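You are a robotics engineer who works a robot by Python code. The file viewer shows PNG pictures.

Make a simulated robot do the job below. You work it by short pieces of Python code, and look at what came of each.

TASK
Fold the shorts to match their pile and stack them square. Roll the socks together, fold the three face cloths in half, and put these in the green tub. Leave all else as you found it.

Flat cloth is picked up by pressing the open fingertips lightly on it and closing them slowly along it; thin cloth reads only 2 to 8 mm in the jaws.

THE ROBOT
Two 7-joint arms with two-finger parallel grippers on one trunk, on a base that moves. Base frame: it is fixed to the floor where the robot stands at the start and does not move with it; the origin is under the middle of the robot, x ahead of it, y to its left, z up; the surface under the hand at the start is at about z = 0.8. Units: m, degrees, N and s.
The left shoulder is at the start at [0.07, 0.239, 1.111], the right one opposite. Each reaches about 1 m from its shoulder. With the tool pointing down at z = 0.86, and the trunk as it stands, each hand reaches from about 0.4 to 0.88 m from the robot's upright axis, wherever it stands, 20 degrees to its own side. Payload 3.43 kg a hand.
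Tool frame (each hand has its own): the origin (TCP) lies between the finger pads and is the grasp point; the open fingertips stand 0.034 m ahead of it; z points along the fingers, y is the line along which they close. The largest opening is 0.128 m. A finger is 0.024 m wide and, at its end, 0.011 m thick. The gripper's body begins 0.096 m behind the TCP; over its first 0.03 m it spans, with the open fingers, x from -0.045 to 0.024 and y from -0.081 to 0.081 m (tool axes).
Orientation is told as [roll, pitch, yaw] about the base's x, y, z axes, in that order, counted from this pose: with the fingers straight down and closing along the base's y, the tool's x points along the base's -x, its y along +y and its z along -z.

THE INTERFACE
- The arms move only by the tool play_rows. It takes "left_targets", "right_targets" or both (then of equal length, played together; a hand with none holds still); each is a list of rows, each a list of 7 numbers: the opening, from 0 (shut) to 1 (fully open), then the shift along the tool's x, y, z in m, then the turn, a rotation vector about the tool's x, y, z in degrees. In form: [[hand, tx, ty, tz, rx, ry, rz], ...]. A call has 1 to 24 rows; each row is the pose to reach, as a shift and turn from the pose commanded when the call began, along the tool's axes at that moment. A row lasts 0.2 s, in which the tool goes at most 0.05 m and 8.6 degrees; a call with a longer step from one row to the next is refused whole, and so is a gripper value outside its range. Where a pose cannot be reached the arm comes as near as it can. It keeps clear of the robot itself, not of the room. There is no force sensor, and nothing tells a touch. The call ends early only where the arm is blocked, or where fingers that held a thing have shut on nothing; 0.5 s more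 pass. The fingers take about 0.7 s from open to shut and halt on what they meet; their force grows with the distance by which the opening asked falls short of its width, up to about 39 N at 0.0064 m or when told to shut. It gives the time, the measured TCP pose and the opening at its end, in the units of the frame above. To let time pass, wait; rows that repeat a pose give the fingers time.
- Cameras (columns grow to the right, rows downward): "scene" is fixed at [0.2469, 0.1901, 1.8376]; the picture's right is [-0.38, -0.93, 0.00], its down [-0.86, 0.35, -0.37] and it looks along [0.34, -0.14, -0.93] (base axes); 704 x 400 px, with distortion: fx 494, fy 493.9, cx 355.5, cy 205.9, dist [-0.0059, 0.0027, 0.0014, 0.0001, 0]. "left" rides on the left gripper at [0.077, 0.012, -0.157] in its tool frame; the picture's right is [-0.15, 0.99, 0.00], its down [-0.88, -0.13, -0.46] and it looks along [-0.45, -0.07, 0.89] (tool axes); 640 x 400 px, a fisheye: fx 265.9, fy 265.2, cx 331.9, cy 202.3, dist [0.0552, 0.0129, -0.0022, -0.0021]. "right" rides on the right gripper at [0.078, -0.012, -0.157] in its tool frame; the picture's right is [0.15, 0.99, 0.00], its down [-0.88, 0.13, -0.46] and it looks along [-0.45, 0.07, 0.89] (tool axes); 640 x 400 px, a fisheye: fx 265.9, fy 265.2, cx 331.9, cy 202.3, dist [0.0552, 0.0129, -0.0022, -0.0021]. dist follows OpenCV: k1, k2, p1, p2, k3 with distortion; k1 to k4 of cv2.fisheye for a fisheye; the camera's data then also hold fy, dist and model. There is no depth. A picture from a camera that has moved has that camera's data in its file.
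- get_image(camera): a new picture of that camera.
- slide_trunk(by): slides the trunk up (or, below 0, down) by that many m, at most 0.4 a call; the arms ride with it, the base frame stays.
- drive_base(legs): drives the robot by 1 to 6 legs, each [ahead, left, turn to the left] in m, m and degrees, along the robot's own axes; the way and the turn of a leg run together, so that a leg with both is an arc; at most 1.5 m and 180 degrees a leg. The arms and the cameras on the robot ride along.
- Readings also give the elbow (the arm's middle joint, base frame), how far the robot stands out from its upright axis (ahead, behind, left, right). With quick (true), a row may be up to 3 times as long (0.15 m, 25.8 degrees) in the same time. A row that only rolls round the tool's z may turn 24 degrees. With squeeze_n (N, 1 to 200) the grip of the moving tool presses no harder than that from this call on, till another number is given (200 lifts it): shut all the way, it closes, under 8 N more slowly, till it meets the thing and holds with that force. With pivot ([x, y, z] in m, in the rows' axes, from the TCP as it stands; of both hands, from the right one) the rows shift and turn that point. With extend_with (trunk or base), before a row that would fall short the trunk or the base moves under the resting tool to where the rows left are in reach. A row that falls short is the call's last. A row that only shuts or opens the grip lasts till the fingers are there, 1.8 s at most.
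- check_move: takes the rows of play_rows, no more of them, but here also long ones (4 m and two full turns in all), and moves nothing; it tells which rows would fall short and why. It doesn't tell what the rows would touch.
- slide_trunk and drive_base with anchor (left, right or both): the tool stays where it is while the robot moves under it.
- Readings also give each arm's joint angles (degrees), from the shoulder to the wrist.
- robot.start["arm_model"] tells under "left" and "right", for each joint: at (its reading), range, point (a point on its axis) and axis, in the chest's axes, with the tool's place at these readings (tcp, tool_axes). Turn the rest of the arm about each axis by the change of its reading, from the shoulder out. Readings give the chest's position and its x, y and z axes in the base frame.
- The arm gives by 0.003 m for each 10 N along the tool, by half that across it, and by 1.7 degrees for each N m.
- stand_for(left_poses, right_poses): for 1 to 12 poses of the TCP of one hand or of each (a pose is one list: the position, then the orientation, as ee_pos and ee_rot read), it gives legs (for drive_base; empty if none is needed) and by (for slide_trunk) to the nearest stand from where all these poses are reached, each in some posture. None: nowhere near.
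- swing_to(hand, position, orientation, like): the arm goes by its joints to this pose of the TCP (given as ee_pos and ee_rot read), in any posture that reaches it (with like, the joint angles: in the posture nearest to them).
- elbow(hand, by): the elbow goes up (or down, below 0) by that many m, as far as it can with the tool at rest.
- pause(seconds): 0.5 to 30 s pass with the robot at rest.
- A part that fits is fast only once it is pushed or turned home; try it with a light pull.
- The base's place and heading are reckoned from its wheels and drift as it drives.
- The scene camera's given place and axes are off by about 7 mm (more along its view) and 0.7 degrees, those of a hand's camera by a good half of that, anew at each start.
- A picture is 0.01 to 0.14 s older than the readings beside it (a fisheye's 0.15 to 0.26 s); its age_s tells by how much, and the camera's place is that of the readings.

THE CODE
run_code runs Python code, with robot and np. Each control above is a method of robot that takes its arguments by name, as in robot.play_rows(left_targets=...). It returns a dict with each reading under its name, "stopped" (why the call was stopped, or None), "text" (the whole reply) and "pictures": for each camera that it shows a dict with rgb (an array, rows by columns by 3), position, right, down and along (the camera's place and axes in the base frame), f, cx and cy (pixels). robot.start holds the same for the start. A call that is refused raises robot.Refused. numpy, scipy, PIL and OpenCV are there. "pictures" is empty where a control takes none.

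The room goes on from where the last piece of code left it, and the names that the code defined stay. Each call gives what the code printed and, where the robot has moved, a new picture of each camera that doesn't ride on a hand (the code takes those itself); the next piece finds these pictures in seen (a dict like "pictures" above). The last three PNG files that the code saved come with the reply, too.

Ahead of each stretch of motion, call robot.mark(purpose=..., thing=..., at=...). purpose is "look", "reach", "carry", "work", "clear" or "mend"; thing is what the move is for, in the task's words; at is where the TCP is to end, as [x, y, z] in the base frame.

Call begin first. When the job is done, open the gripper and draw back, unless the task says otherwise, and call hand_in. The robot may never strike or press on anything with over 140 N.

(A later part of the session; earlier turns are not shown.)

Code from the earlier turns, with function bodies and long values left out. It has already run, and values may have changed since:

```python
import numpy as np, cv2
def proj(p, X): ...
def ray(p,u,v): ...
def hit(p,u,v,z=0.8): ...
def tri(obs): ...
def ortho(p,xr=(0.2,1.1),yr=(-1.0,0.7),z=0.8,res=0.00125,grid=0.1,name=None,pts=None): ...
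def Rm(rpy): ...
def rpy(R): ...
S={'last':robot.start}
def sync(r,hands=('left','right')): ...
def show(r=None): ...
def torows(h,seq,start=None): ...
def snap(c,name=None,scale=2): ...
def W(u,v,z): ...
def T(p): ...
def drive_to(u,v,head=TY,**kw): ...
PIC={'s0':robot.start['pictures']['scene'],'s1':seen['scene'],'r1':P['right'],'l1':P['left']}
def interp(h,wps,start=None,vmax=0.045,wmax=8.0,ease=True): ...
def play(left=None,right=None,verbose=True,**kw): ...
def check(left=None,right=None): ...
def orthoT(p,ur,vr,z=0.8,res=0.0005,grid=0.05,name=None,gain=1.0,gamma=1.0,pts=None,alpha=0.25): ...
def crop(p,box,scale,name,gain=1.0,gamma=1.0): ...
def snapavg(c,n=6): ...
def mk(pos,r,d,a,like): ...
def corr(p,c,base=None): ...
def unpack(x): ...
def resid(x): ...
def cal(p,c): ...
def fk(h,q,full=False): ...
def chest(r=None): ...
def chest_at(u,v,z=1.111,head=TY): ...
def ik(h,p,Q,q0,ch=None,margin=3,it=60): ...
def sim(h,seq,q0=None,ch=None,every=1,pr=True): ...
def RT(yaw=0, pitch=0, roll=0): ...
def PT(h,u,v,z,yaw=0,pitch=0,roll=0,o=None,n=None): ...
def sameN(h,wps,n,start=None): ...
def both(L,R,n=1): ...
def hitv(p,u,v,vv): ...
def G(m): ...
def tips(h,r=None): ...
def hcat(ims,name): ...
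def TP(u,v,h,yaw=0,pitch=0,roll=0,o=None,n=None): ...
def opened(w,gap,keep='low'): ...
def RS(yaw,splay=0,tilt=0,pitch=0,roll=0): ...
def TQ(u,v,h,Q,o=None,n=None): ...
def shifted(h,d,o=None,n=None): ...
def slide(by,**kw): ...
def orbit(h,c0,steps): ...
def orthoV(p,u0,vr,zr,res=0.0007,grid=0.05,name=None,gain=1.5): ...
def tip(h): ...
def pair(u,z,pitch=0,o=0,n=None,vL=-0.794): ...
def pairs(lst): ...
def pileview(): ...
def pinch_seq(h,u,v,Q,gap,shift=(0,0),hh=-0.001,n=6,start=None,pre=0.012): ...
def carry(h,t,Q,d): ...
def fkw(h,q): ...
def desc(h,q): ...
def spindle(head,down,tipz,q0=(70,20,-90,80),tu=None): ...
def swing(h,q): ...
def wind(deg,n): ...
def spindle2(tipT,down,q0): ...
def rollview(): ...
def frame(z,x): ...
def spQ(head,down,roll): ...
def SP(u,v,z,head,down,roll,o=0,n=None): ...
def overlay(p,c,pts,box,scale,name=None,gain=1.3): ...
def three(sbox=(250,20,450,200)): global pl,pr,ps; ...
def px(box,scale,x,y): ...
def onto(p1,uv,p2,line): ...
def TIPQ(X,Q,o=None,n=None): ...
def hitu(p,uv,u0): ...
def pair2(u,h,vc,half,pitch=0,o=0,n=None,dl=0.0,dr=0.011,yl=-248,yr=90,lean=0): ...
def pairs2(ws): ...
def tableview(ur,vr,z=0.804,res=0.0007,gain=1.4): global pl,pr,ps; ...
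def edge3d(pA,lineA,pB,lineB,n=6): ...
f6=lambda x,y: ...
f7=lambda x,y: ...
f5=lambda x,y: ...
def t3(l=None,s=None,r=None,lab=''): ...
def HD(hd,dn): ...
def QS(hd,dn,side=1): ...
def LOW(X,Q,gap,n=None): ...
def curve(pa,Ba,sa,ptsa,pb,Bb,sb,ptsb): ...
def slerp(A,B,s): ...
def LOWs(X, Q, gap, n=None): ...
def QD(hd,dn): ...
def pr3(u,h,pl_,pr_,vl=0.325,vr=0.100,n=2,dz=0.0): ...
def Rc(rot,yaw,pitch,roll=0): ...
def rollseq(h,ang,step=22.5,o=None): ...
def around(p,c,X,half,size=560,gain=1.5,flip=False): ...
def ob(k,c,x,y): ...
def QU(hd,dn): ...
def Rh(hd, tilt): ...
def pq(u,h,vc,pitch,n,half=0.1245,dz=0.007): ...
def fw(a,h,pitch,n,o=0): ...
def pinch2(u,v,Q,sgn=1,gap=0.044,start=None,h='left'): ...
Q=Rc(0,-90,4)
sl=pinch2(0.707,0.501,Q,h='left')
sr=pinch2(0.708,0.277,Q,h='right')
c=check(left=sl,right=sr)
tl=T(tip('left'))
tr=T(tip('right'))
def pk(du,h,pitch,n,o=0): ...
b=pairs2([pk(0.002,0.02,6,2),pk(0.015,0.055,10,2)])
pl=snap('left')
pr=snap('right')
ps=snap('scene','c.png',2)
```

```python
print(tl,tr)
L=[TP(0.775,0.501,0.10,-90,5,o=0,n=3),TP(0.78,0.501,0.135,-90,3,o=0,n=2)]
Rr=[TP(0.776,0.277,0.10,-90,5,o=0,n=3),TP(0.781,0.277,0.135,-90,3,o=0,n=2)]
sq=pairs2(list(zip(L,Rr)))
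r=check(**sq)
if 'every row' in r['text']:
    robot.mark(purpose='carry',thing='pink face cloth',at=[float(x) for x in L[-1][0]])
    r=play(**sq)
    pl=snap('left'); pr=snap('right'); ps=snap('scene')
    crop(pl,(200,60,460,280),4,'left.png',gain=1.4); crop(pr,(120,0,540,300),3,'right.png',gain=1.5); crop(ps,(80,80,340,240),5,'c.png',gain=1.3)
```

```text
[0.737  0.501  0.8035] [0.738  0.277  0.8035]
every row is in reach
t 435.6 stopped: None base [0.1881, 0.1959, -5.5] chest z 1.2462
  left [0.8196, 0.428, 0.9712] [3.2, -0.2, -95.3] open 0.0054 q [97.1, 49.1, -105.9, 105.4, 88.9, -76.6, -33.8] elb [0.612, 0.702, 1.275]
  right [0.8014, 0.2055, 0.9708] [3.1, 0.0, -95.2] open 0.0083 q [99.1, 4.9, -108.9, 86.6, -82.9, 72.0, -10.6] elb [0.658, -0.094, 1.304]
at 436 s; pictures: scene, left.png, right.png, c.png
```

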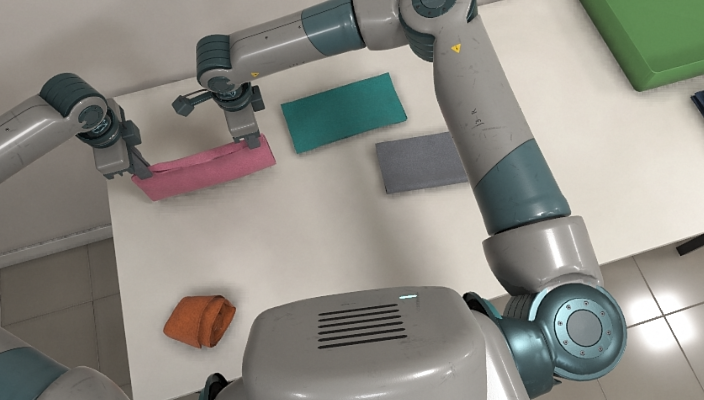

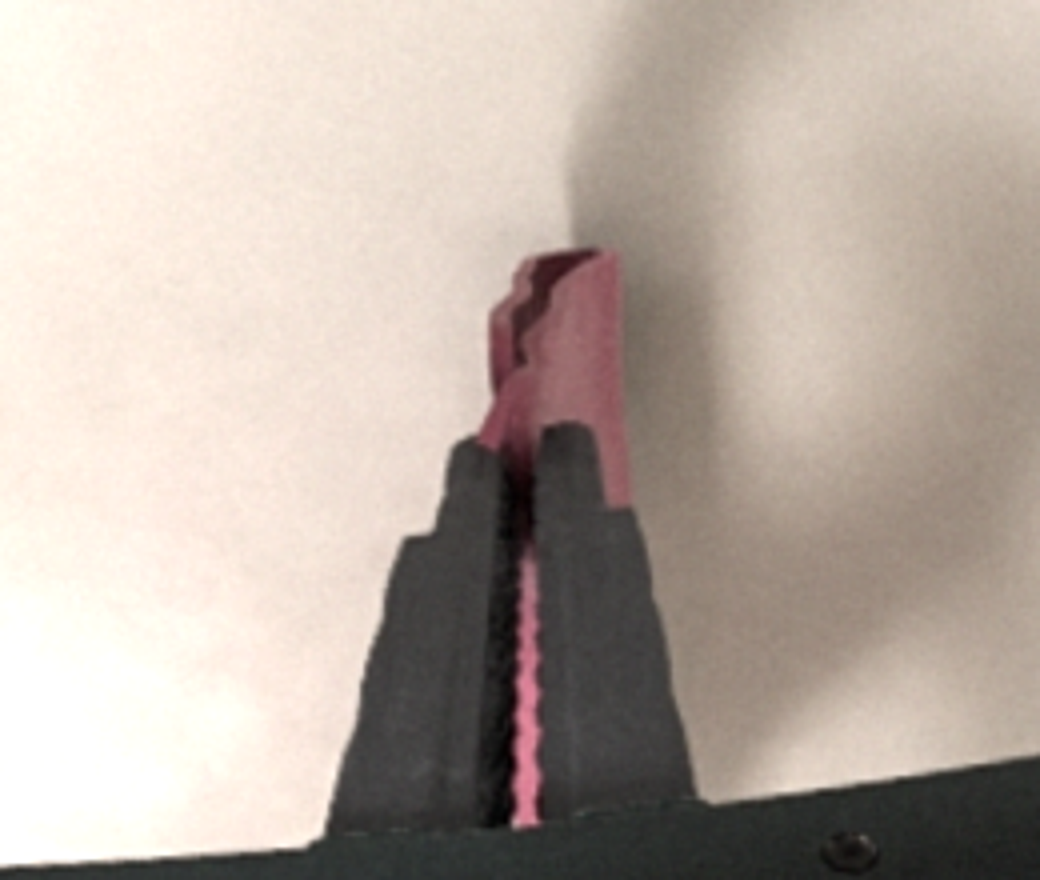

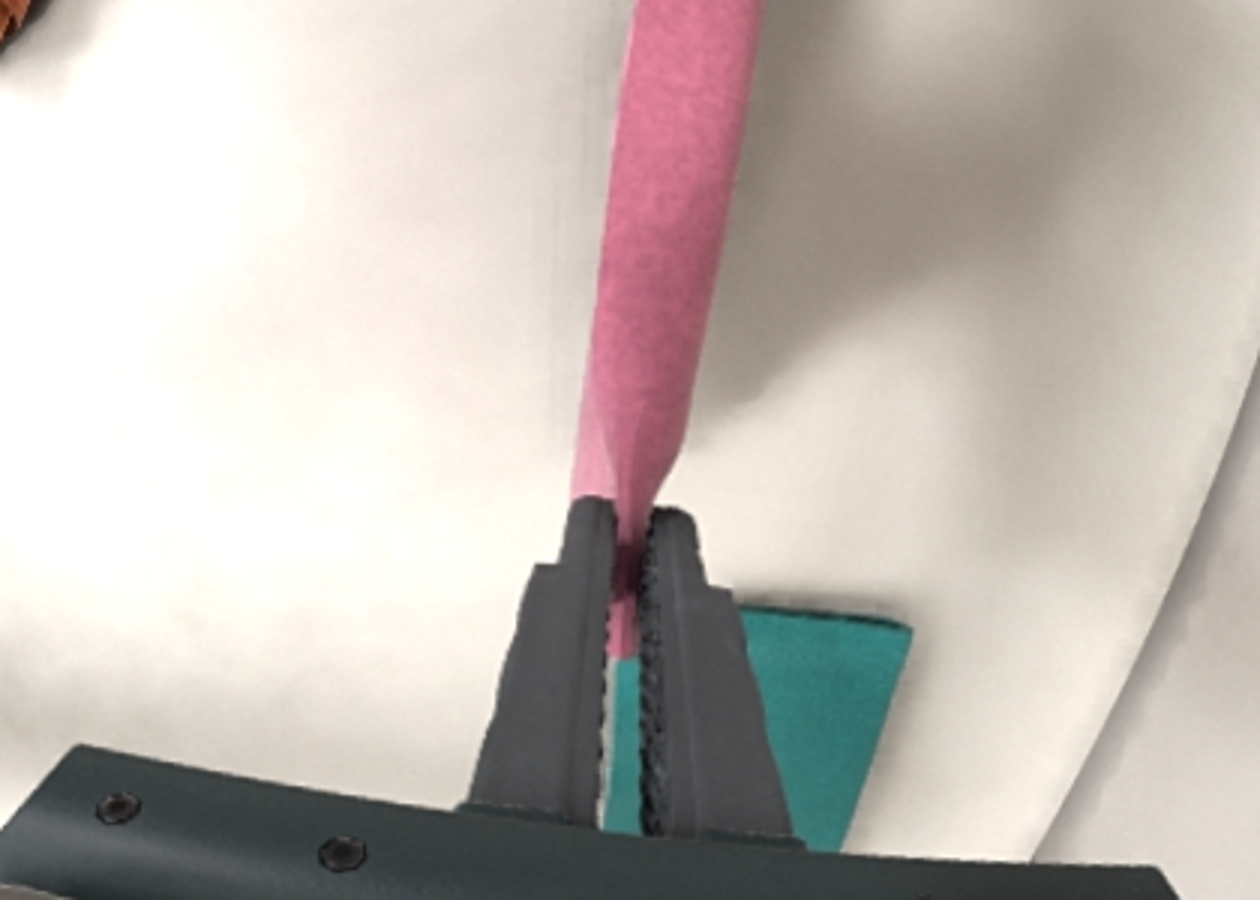

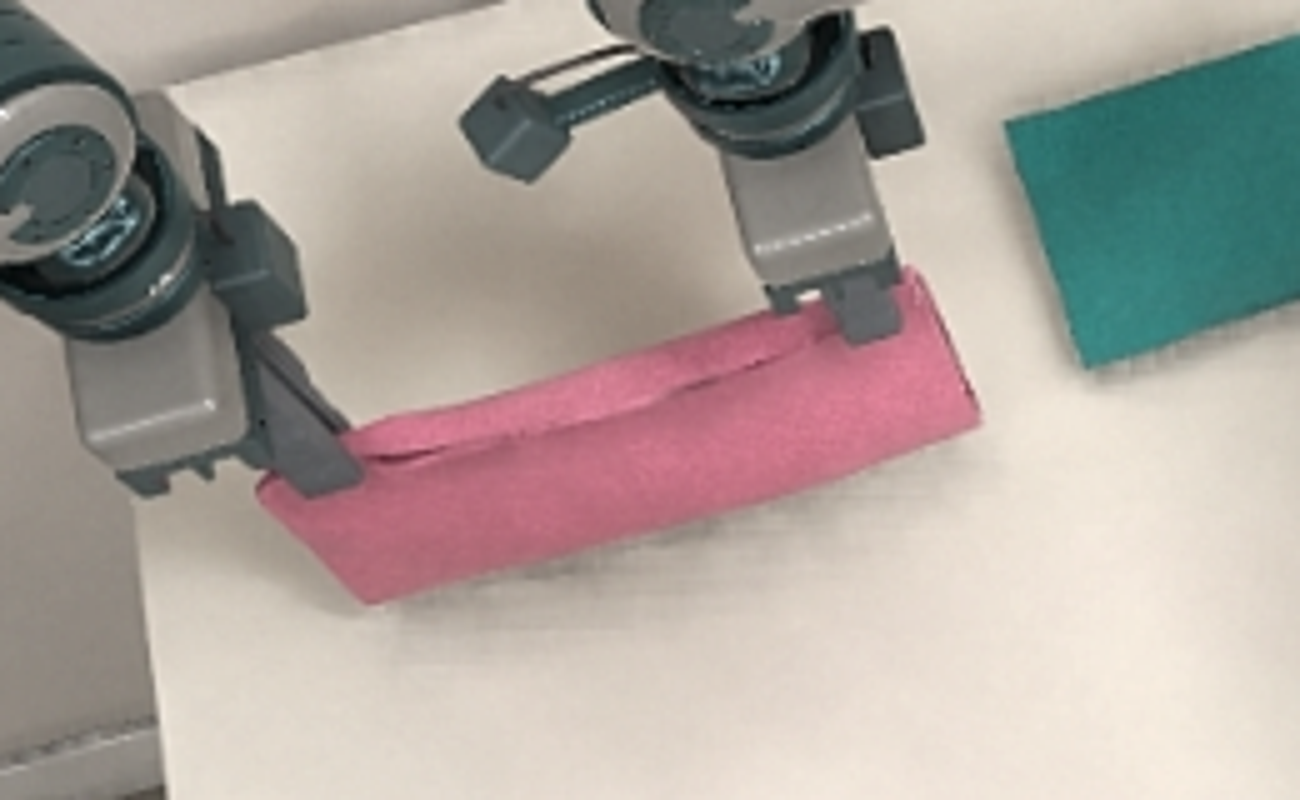

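```python
def baseT():
    x,y,h=S['last']['robot x, y, heading']; return T(np.array([x,y,0]))[:2],h
b,hd=baseT(); print(b,hd)
goal=np.array([0.16,-0.78]); off=b-goal
def pr2(u,vc,h,pitch,n=None,o=0,span=0.224,off=(0,0)):
    return TP(u+off[0],vc+span/2+off[1],h,-90,pitch,o=o,n=n),TP(u+off[0],vc-span/2+off[1],h,-90,pitch,o=o,n=n)
ws=[pr2(0.82,-0.83,0.23,8,off=off),pr2(0.98,-0.83,0.16,15,off=off),pr2(0.98,-0.83,0.11,15,off=off),pr2(0.93,-0.83,0.06,25,off=off),pr2(0.895,-0.83,0.015,25,off=off),pr2(0.86,-0.83,0.015,25,off=off)]
sq=pairs2(ws); r=check(**sq)
```

```text
[0.16957093 0.21214174] -5.5
every row is in reach
at 438 s; pictures: scene
```

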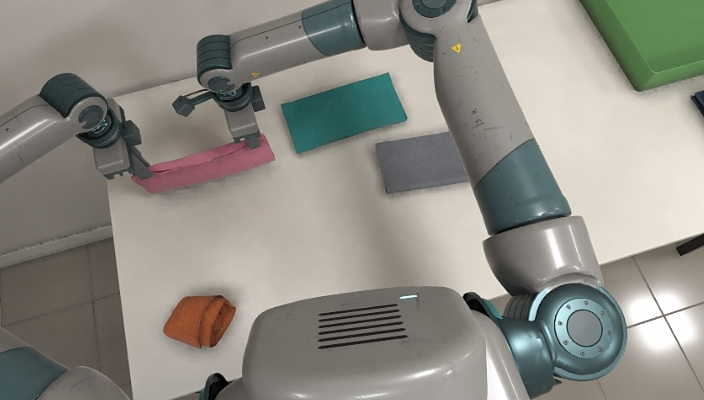

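```python
ws=[pr2(0.80,-0.66,0.20,5,n=3,off=off),pr2(0.84,-0.80,0.235,8,n=5,off=off),pr2(0.85,-0.83,0.235,8,n=2,off=off)]
sq=pairs2(ws); r=check(**sq)
if 'every row' in r['text']:
    robot.mark(purpose='carry',thing='pink face cloth',at=[float(x) for x in pr2(0.85,-0.83,0.235,8)[0][0]])
    r=play(**sq)
    if not r['bad']:
        r=drive_to(0.16,-0.78); show()
        pl=snap('left'); pr=snap('right'); ps=snap('scene')
        crop(pl,(0,0,640,400),2,'left.png',gain=1.3); crop(pr,(0,0,640,400),2,'right.png',gain=1.4)
        for h in('left','right'): print(h,T(tip(h)))
```

```text
every row is in reach
t 441.5 stopped: None base [0.1881, 0.1959, -5.5] chest z 1.2465
  left [0.8759, 0.1951, 1.071] [7.7, 0.0, -95.3] open 0.005 q [102.1, 20.0, -99.6, 86.5, 94.4, -82.1, -23.9] elb [0.696, 0.505, 1.328]
  right [0.8562, -0.0274, 1.0705] [8.0, -0.2, -95.2] open 0.0079 q [107.6, 29.6, -108.3, 91.2, -82.1, 76.5, -31.1] elb [0.588, -0.267, 1.354]
t 446.7 stopped: None base [0.0903, -0.8001, -5.0] chest z 1.2465
  left [0.7785, -0.793, 1.0708] [7.7, 0.0, -94.8] open 0.005 q [102.1, 20.0, -99.6, 86.5, 94.4, -82.1, -23.9] elb [0.596, -0.485, 1.328]
  right [0.7604, -1.0153, 1.071] [8.0, -0.2, -94.7] open 0.0079 q [107.6, 29.6, -108.2, 91.2, -82.1, 76.5, -31.0] elb [0.495, -1.259, 1.354]
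left [ 0.85172306 -0.71914706  1.03710657]
right [ 0.85402249 -0.94228065  1.03733109]
at 447 s; pictures: scene, left.png, right.png
```

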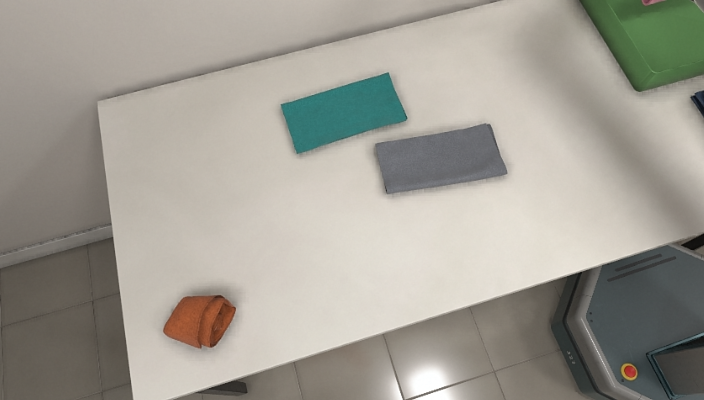

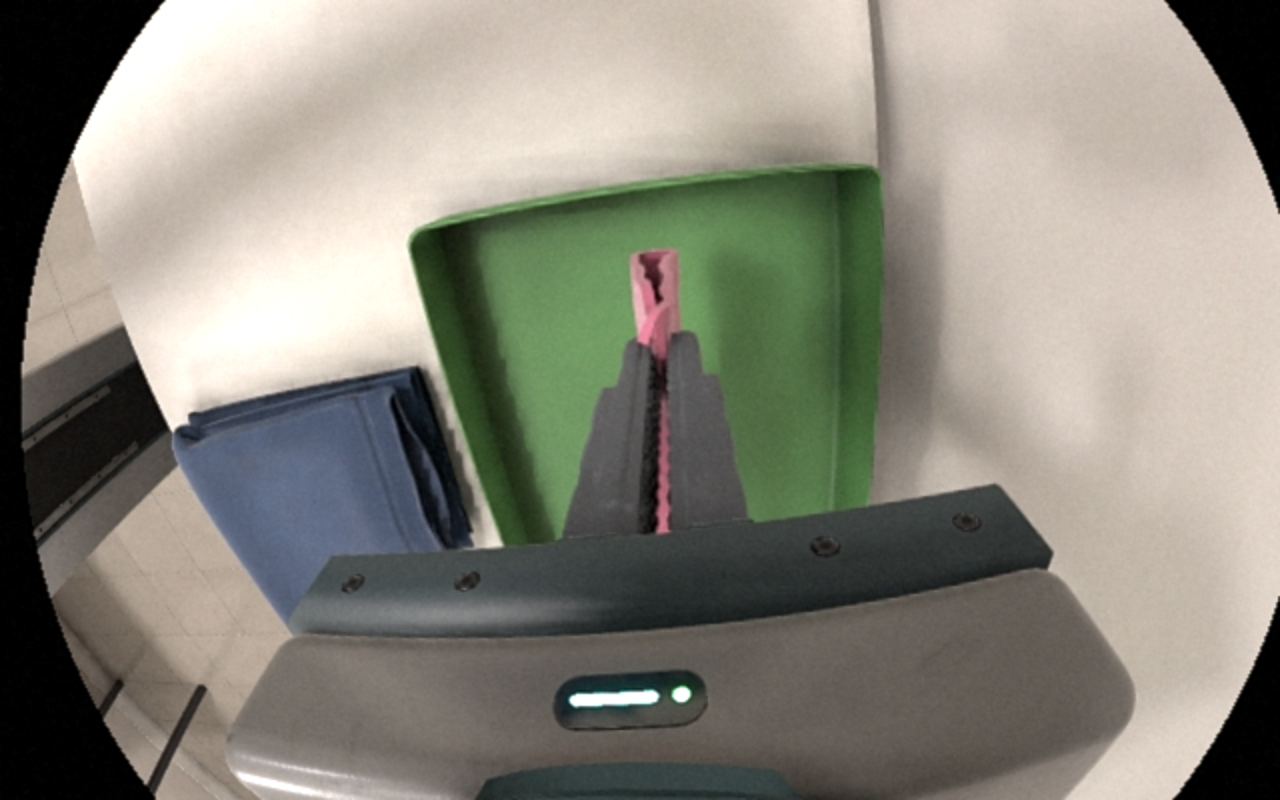

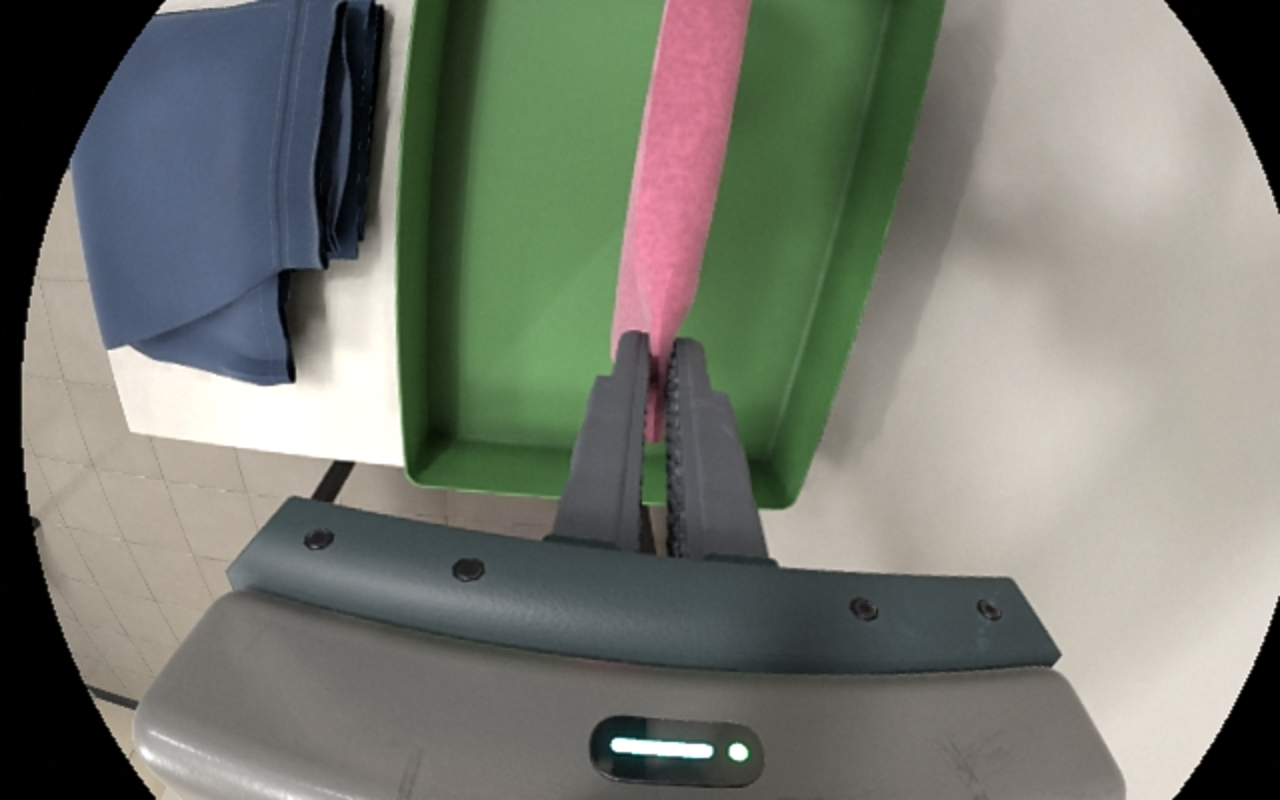

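```python
pl=snapavg('left',4); pr=snapavg('right',4); PIC['tub0']=(pl,pr)
cl,cr=cal(pl,'left'),cal(pr,'right')
for z,nm in((0.875,'a.png'),(0.804,'b.png')):
    hcat([orthoT(c,(0.64,1.10),(-1.18,-0.58),z=z,res=0.0009,gain=1.5) for c in(cl,cr)],nm)
# rim corners
for nm,c,pts in(('L',cl,[(411,238),(878,170),(836,172),(470,225)]),('R',cr,[(409,480),(795,507),(773,457),(428,440)])):
    for x,y in pts:
        print(nm,(x,y),[T(hit(c,x/2,y/2,z)).round(3)[:2] for z in(0.804,0.86,0.875,0.89)])
```

```text
L (411, 238) [array([ 0.679, -0.671]), array([ 0.699, -0.667]), array([ 0.705, -0.666]), array([ 0.71 , -0.665])]
L (878, 170) [array([ 1.069, -0.679]), array([ 1.038, -0.674]), array([ 1.03 , -0.673]), array([ 1.022, -0.672])]
L (836, 172) [array([ 1.029, -0.678]), array([ 1.004, -0.673]), array([ 0.997, -0.672]), array([ 0.99 , -0.671])]
L (470, 225) [array([ 0.729, -0.673]), array([ 0.743, -0.669]), array([ 0.747, -0.668]), array([ 0.75 , -0.667])]
R (409, 480) [array([ 0.672, -1.187]), array([ 0.692, -1.145]), array([ 0.697, -1.133]), array([ 0.702, -1.122])]
R (795, 507) [array([ 1.072, -1.197]), array([ 1.038, -1.153]), array([ 1.029, -1.141]), array([ 1.019, -1.129])]
R (773, 457) [array([ 1.028, -1.134]), array([ 1.   , -1.098]), array([ 0.992, -1.088]), array([ 0.984, -1.079])]
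R (428, 440) [array([ 0.695, -1.139]), array([ 0.711, -1.103]), array([ 0.716, -1.093]), array([ 0.72 , -1.083])]
at 447 s; pictures: a.png, b.png
```

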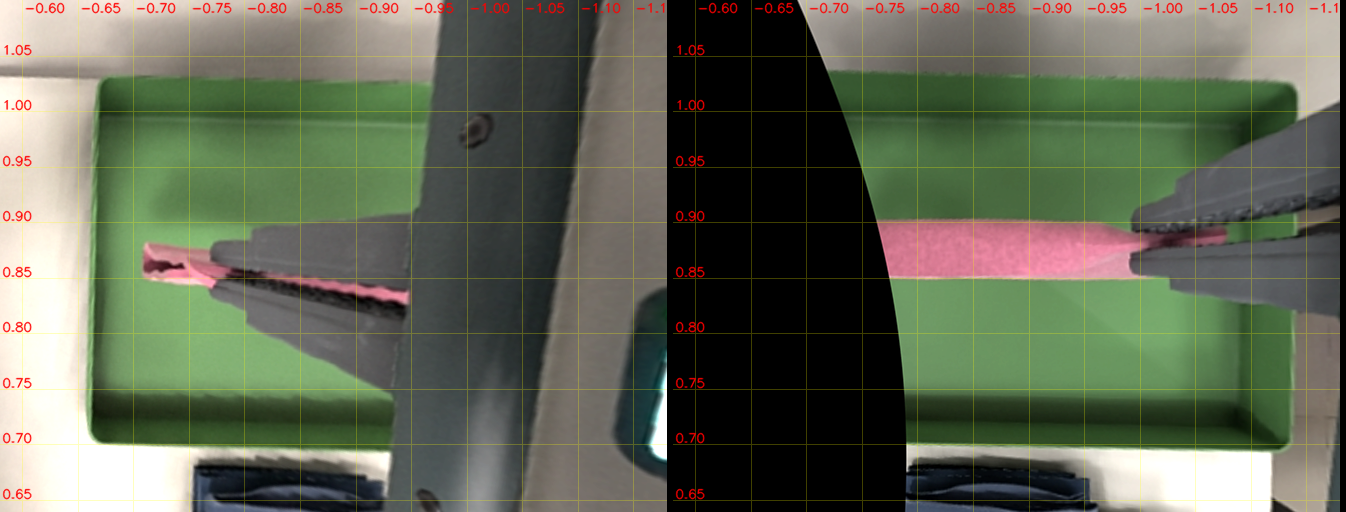

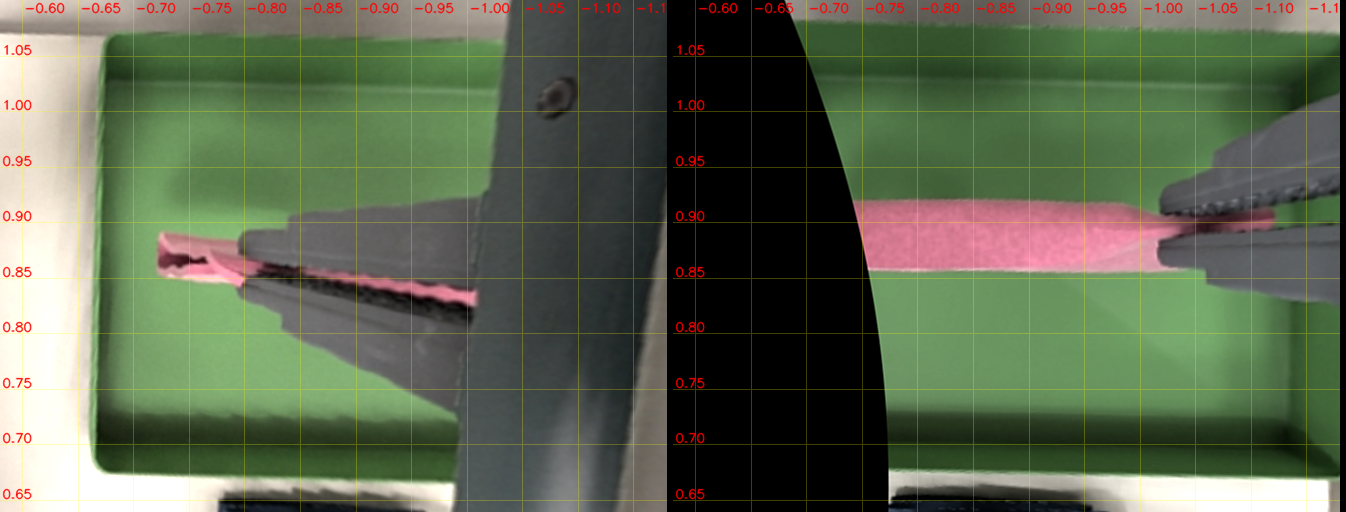

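```python
vc=-0.835
ws=[pr2(0.93,vc,0.19,15,n=3),pr2(0.972,vc,0.125,20,n=3),pr2(0.965,vc,0.088,23,n=2),pr2(0.936,vc,0.052,26,n=2),pr2(0.915,vc,0.027,29,n=2),pr2(0.905,vc,0.016,30,n=2)]
sq=pairs2(ws); r=check(**sq)
sim('right',sq['right'],every=4); 
if 'every row' in r['text']:
    robot.mark(purpose='carry',thing='pink face cloth',at=[float(x) for x in ws[-1][0][0]])
    r=play(**sq)
    pl=snap('left'); pr=snap('right')
    crop(pl,(100,0,580,300),3,'left.png',gain=1.4); crop(pr,(100,0,580,300),3,'right.png',gain=1.5)
    for h in('left','right'): print(h,T(tip(h)))
```

```text
every row is in reach
right 0 [ 0.873 -0.944  1.056] [ 102.   29. -103.   87.  -88.   78.  -32.] err 0.0 0.0 elb [ 0.62 -1.21  1.32]
right 4 [ 0.947 -0.947  0.981] [  90.   26.  -97.   76. -103.   72.  -36.] err 0.0 0.0 elb [ 0.64 -1.18  1.24]
right 8 [ 0.936 -0.947  0.903] [  83.   28.  -99.   82. -117.   65.  -27.] err 0.0 0.0 elb [ 0.63 -1.2   1.19]
right 12 [ 0.893 -0.947  0.853] [  80.   31. -104.   93. -131.   61.  -13.] err 0.0 0.0 elb [ 0.61 -1.22  1.17]
right 13 [ 0.888 -0.947  0.847] [  80.   31. -105.   94. -132.   61.  -11.] err 0.0 0.0 elb [ 0.61 -1.22  1.17]
t 450.4 stopped: None base [0.0903, -0.8003, -5.0] chest z 1.2462
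  left [0.819, -0.8022, 0.8489] [30.2, -0.2, -95.2] open 0.0054 q [84.6, 18.3, -112.2, 89.5, 51.0, -61.0, -1.4] elb [0.603, -0.496, 1.195]
  right [0.7983, -1.0241, 0.8478] [30.1, 0.0, -95.2] open 0.0079 q [87.8, 29.1, -117.5, 94.8, -129.6, 54.7, -3.7] elb [0.51, -1.259, 1.217]
left [ 0.905 -0.723  0.818]
right [ 0.905 -0.947  0.818]
at 450 s; pictures: scene, left.png, right.png
```

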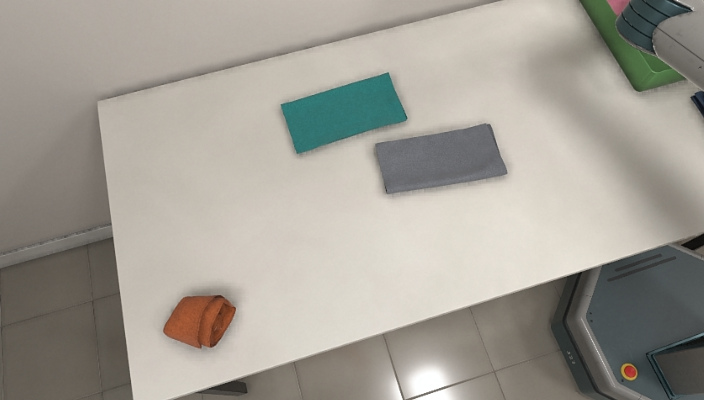

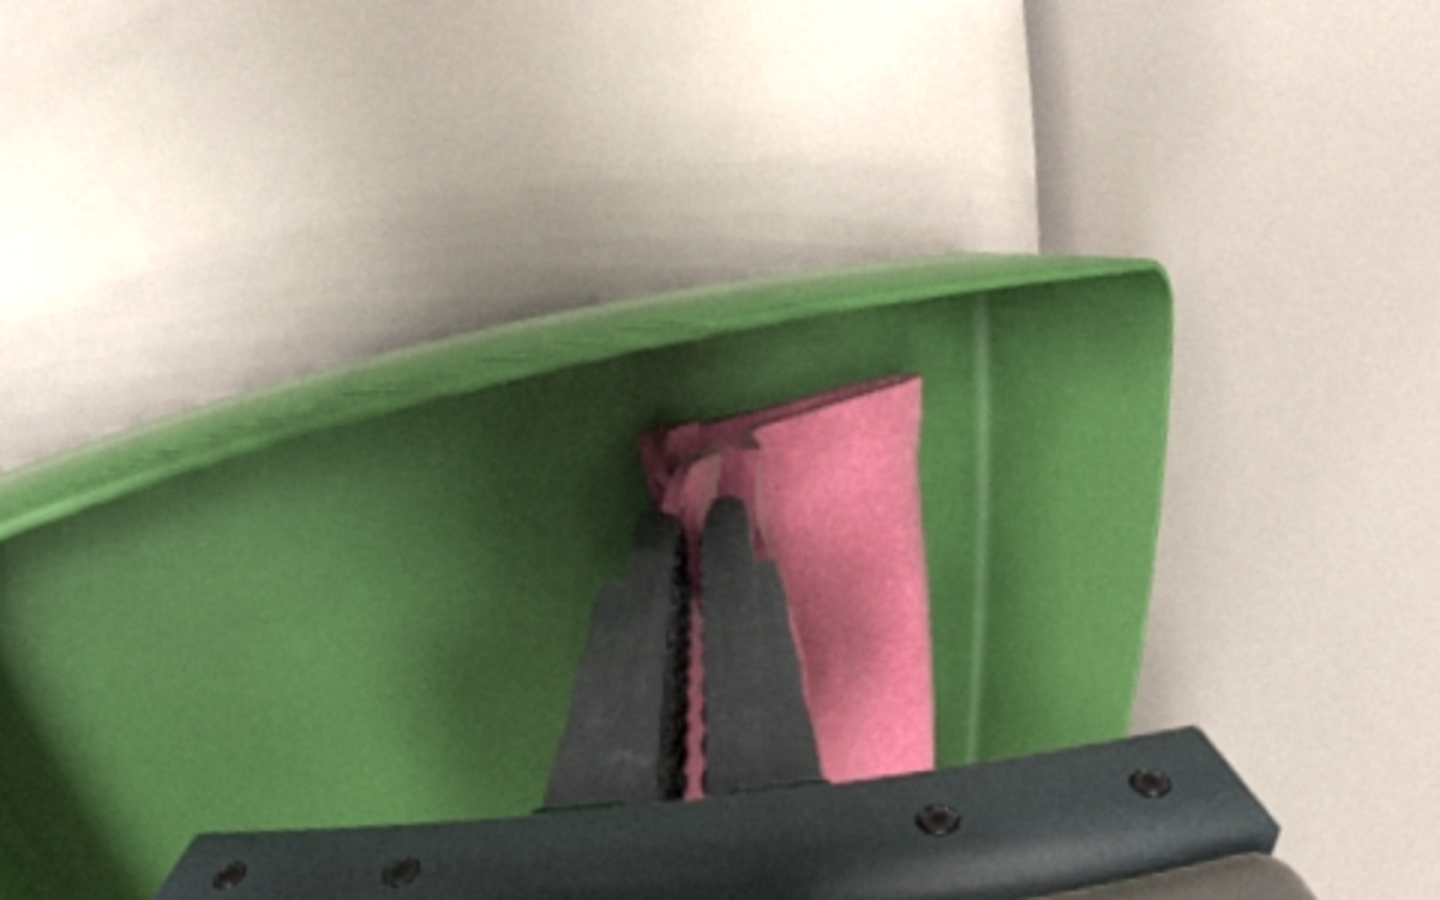

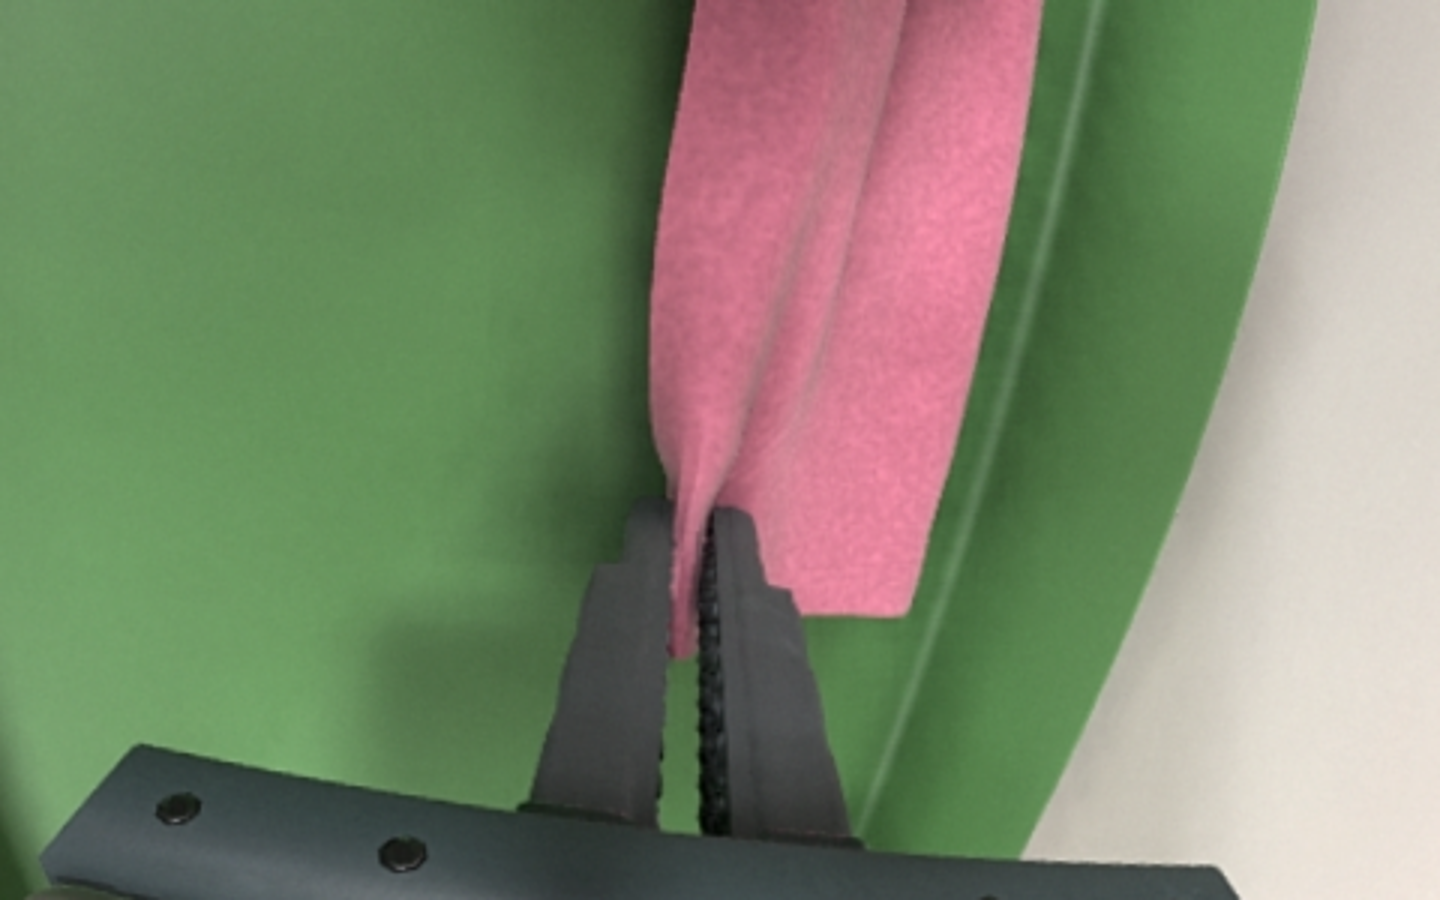

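```python
ws=[pr2(0.898,vc,0.015,24,n=1),pr2(0.876,vc,0.015,10,n=4,o=G(0.05))]
sq=pairs2(ws); r=check(**sq)
if 'every row' in r['text']:
    robot.mark(purpose='clear',thing='pink face cloth',at=[float(x) for x in ws[-1][0][0]])
    r=play(**sq)
    pl=snap('left'); pr=snap('right')
    crop(pl,(180,60,500,280),4,'left.png',gain=1.5); crop(pr,(160,0,520,280),3.5,'right.png',gain=1.5)
    for h in('left','right'): print(h,T(tip(h)))
```

```text
every row is in reach
t 452.0 stopped: None base [0.0903, -0.8003, -5.0] chest z 1.2478
  left [0.8005, -0.8002, 0.8507] [10.2, 0.1, -95.3] open 0.0504 q [85.4, 15.9, -108.7, 78.3, 79.3, -65.2, -23.0] elb [0.606, -0.515, 1.204]
  right [0.7803, -1.0228, 0.8506] [10.1, 0.0, -95.2] open 0.05 q [90.2, 25.8, -116.7, 83.8, -97.0, 58.4, -27.6] elb [0.522, -1.237, 1.235]
left [ 0.876 -0.723  0.817]
right [ 0.876 -0.947  0.817]
at 452 s; pictures: scene, left.png, right.png
```

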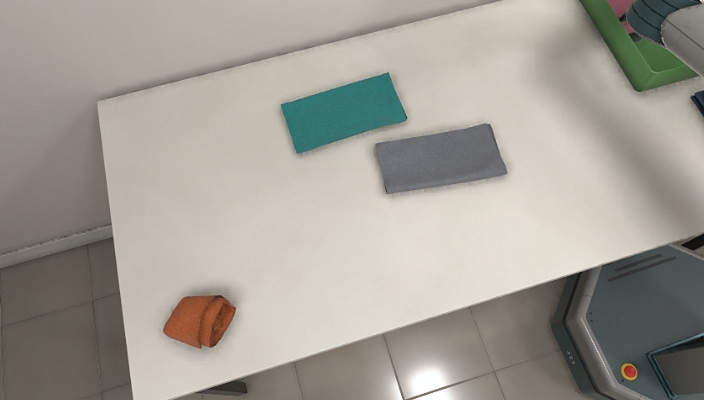

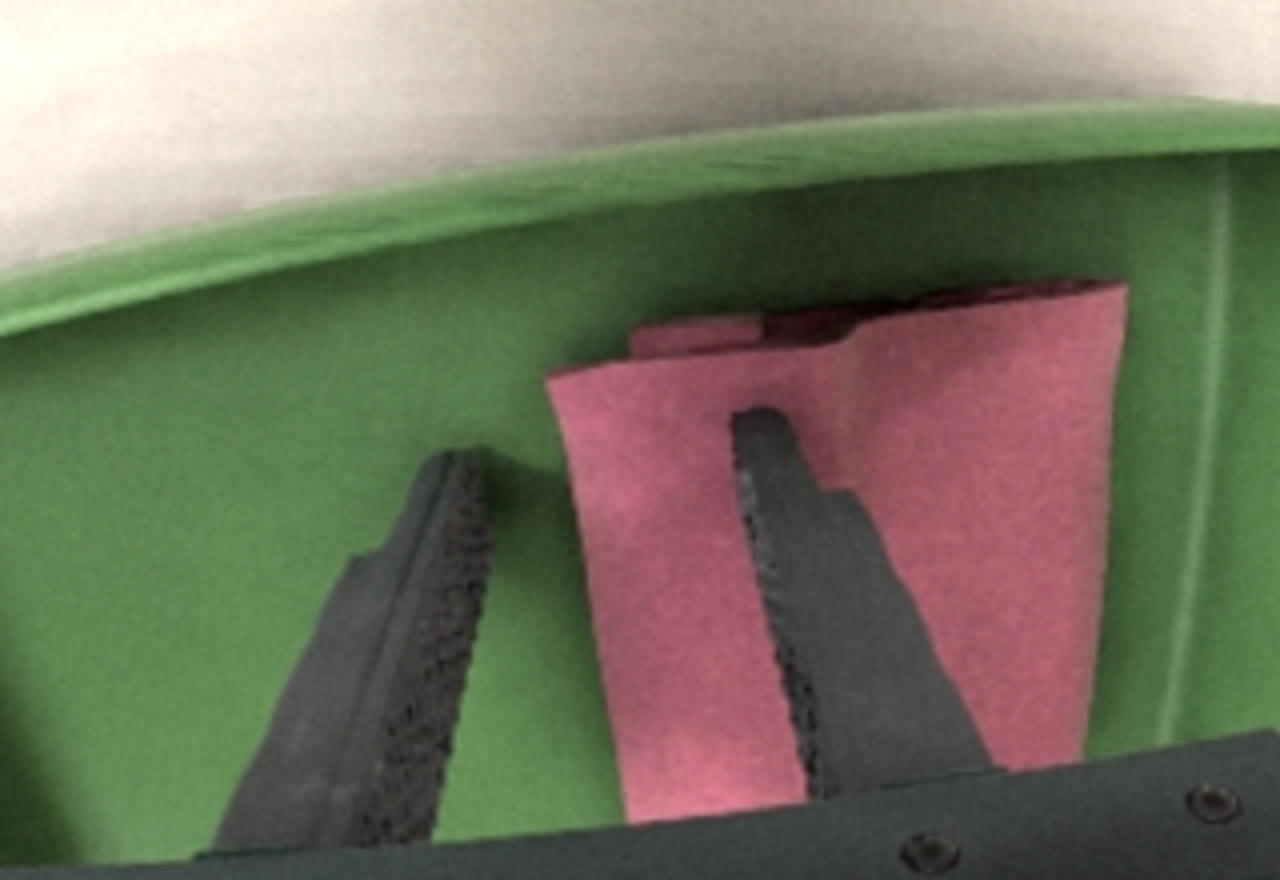

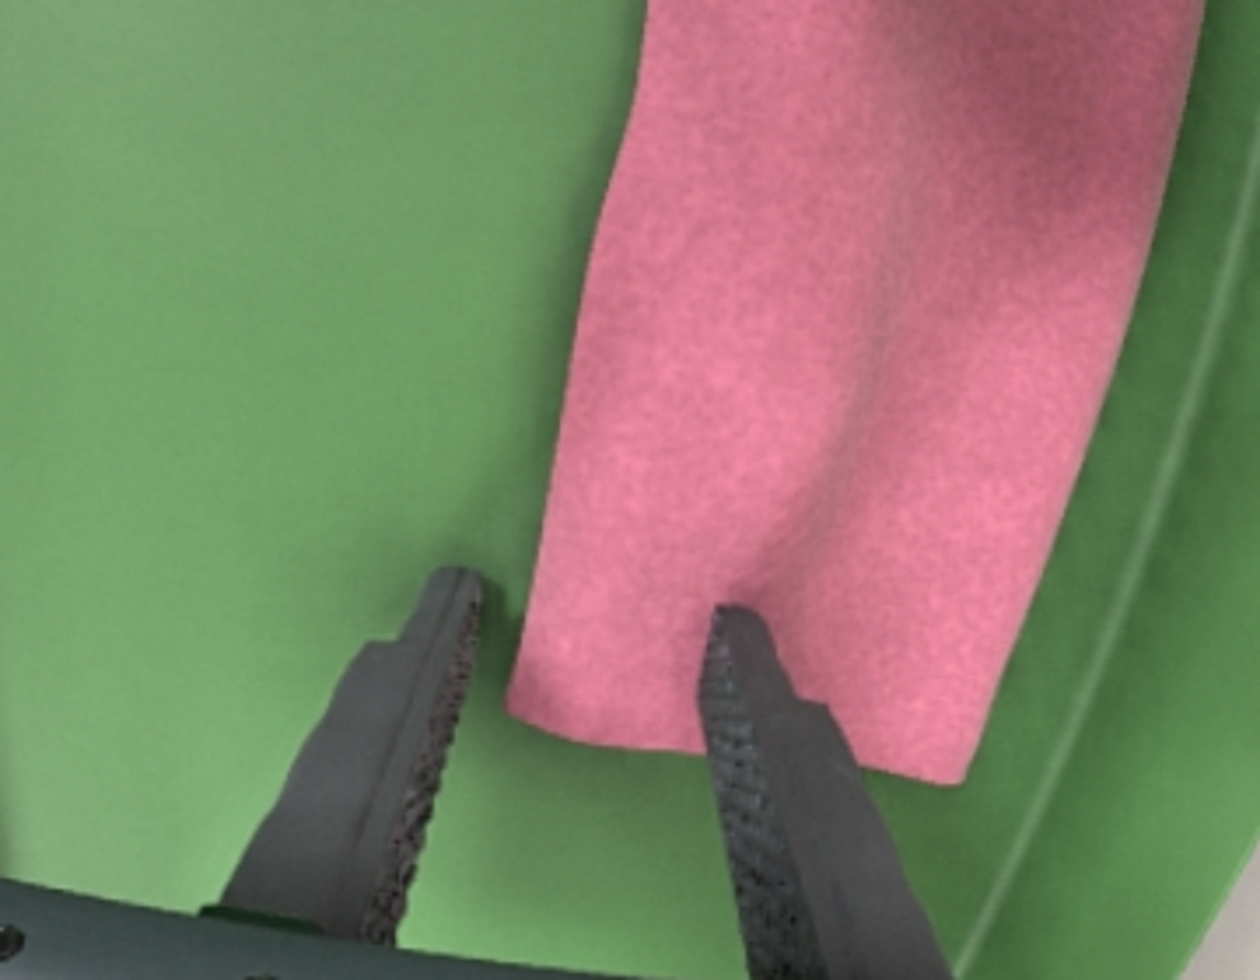

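```python
pl=snapavg('left',8); pr=snapavg('right',4); cl,cr=cal(pl,'left'),cal(pr,'right')
crop(pl,(300,115,480,175),8,'left.png',gain=2.2,gamma=0.8)
hcat([orthoT(cl,(0.82,1.04),(-0.82,-0.66),z=0.812,res=0.0003,gain=1.8),orthoT(cr,(0.82,1.04),(-1.02,-0.82),z=0.812,res=0.0003,gain=1.4)],'a.png')
```

```text
at 452 s; pictures: left.png, a.png
```

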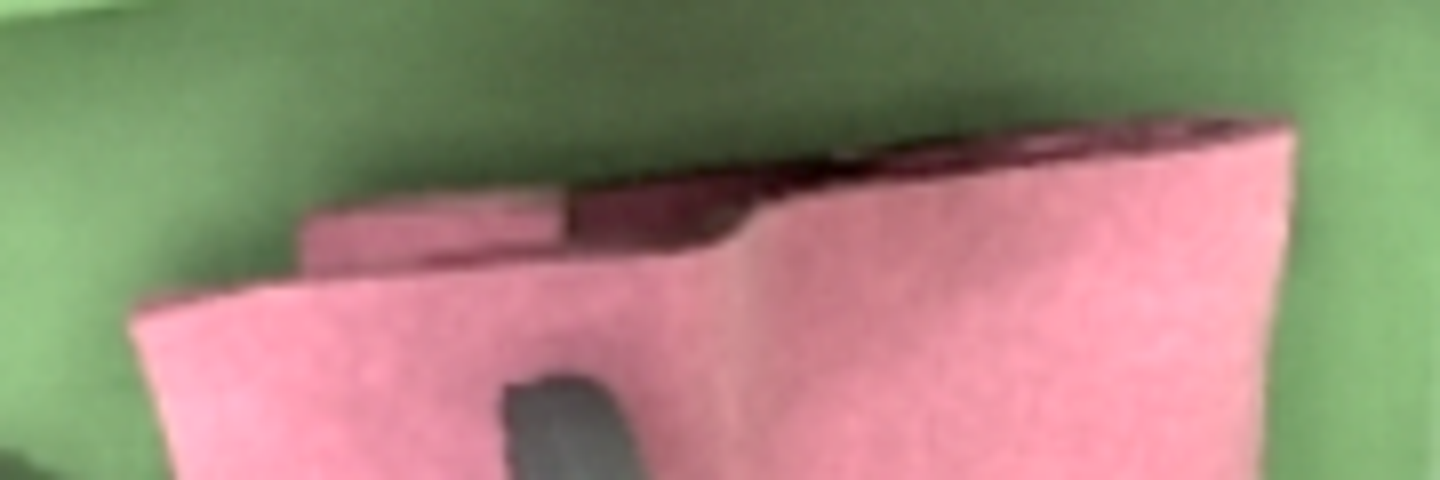

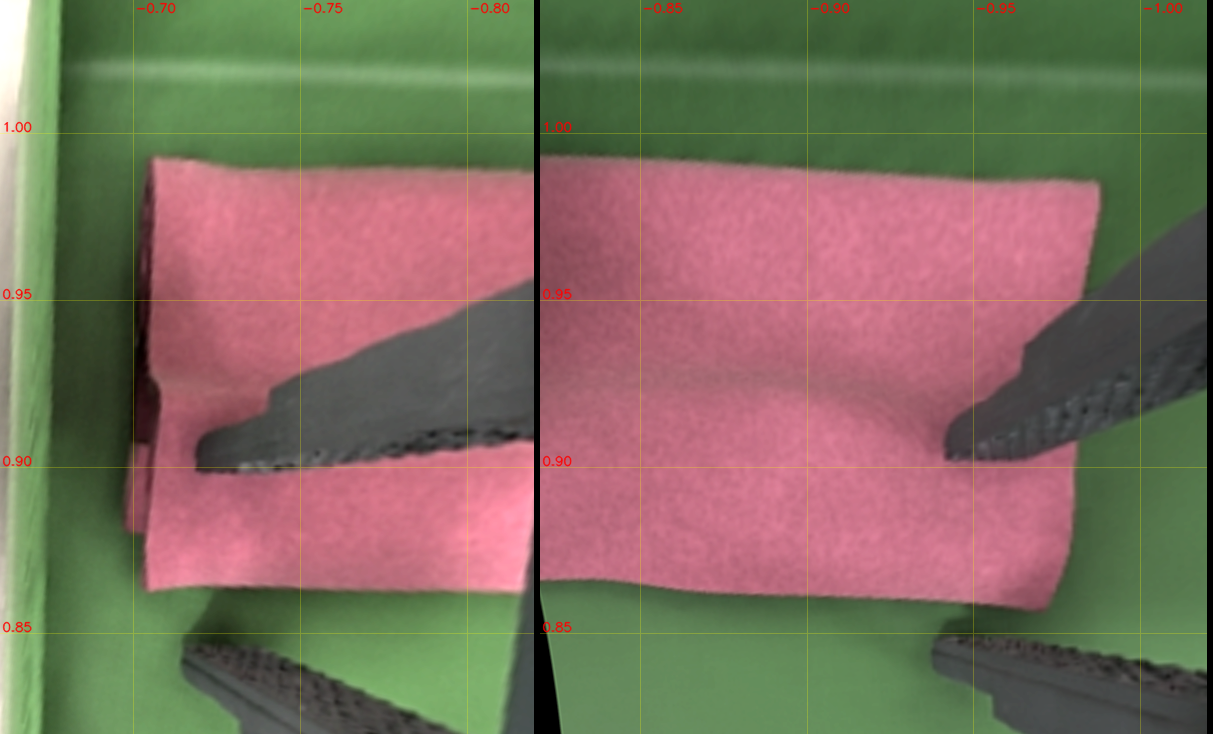

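```python
ws=[pr2(0.872,vc,0.035,8,n=2,o=G(0.05)),pr2(0.86,vc,0.085,6,n=2,o=G(0.05))]
sq=pairs2(ws); r=check(**sq)
if 'every row' in r['text']:
    robot.mark(purpose='clear',thing='pink face cloth',at=[float(x) for x in ws[-1][0][0]])
    r=play(**sq)
    pl=snapavg('left',8); pr=snapavg('right',4); cl,cr=cal(pl,'left'),cal(pr,'right')
    crop(pl,(280,100,480,200),7,'left.png',gain=2.0,gamma=0.8)
    hcat([orthoT(cl,(0.82,1.04),(-0.86,-0.66),z=0.812,res=0.0003,gain=1.8),orthoT(cr,(0.82,1.04),(-1.02,-0.82),z=0.812,res=0.0003,gain=1.4)],'a.png')
```

```text
every row is in reach
t 453.3 stopped: None base [0.0903, -0.8003, -5.0] chest z 1.2467
  left [0.7875, -0.798, 0.9208] [6.1, -0.2, -95.3] open 0.0504 q [91.1, 17.5, -105.9, 81.5, 87.5, -71.7, -25.1] elb [0.607, -0.503, 1.246]
  right [0.7674, -1.0221, 0.9209] [5.9, 0.2, -95.3] open 0.05 q [96.1, 27.5, -114.1, 86.7, -88.6, 65.7, -30.8] elb [0.516, -1.247, 1.276]
at 453 s; pictures: scene, left.png, a.png
```

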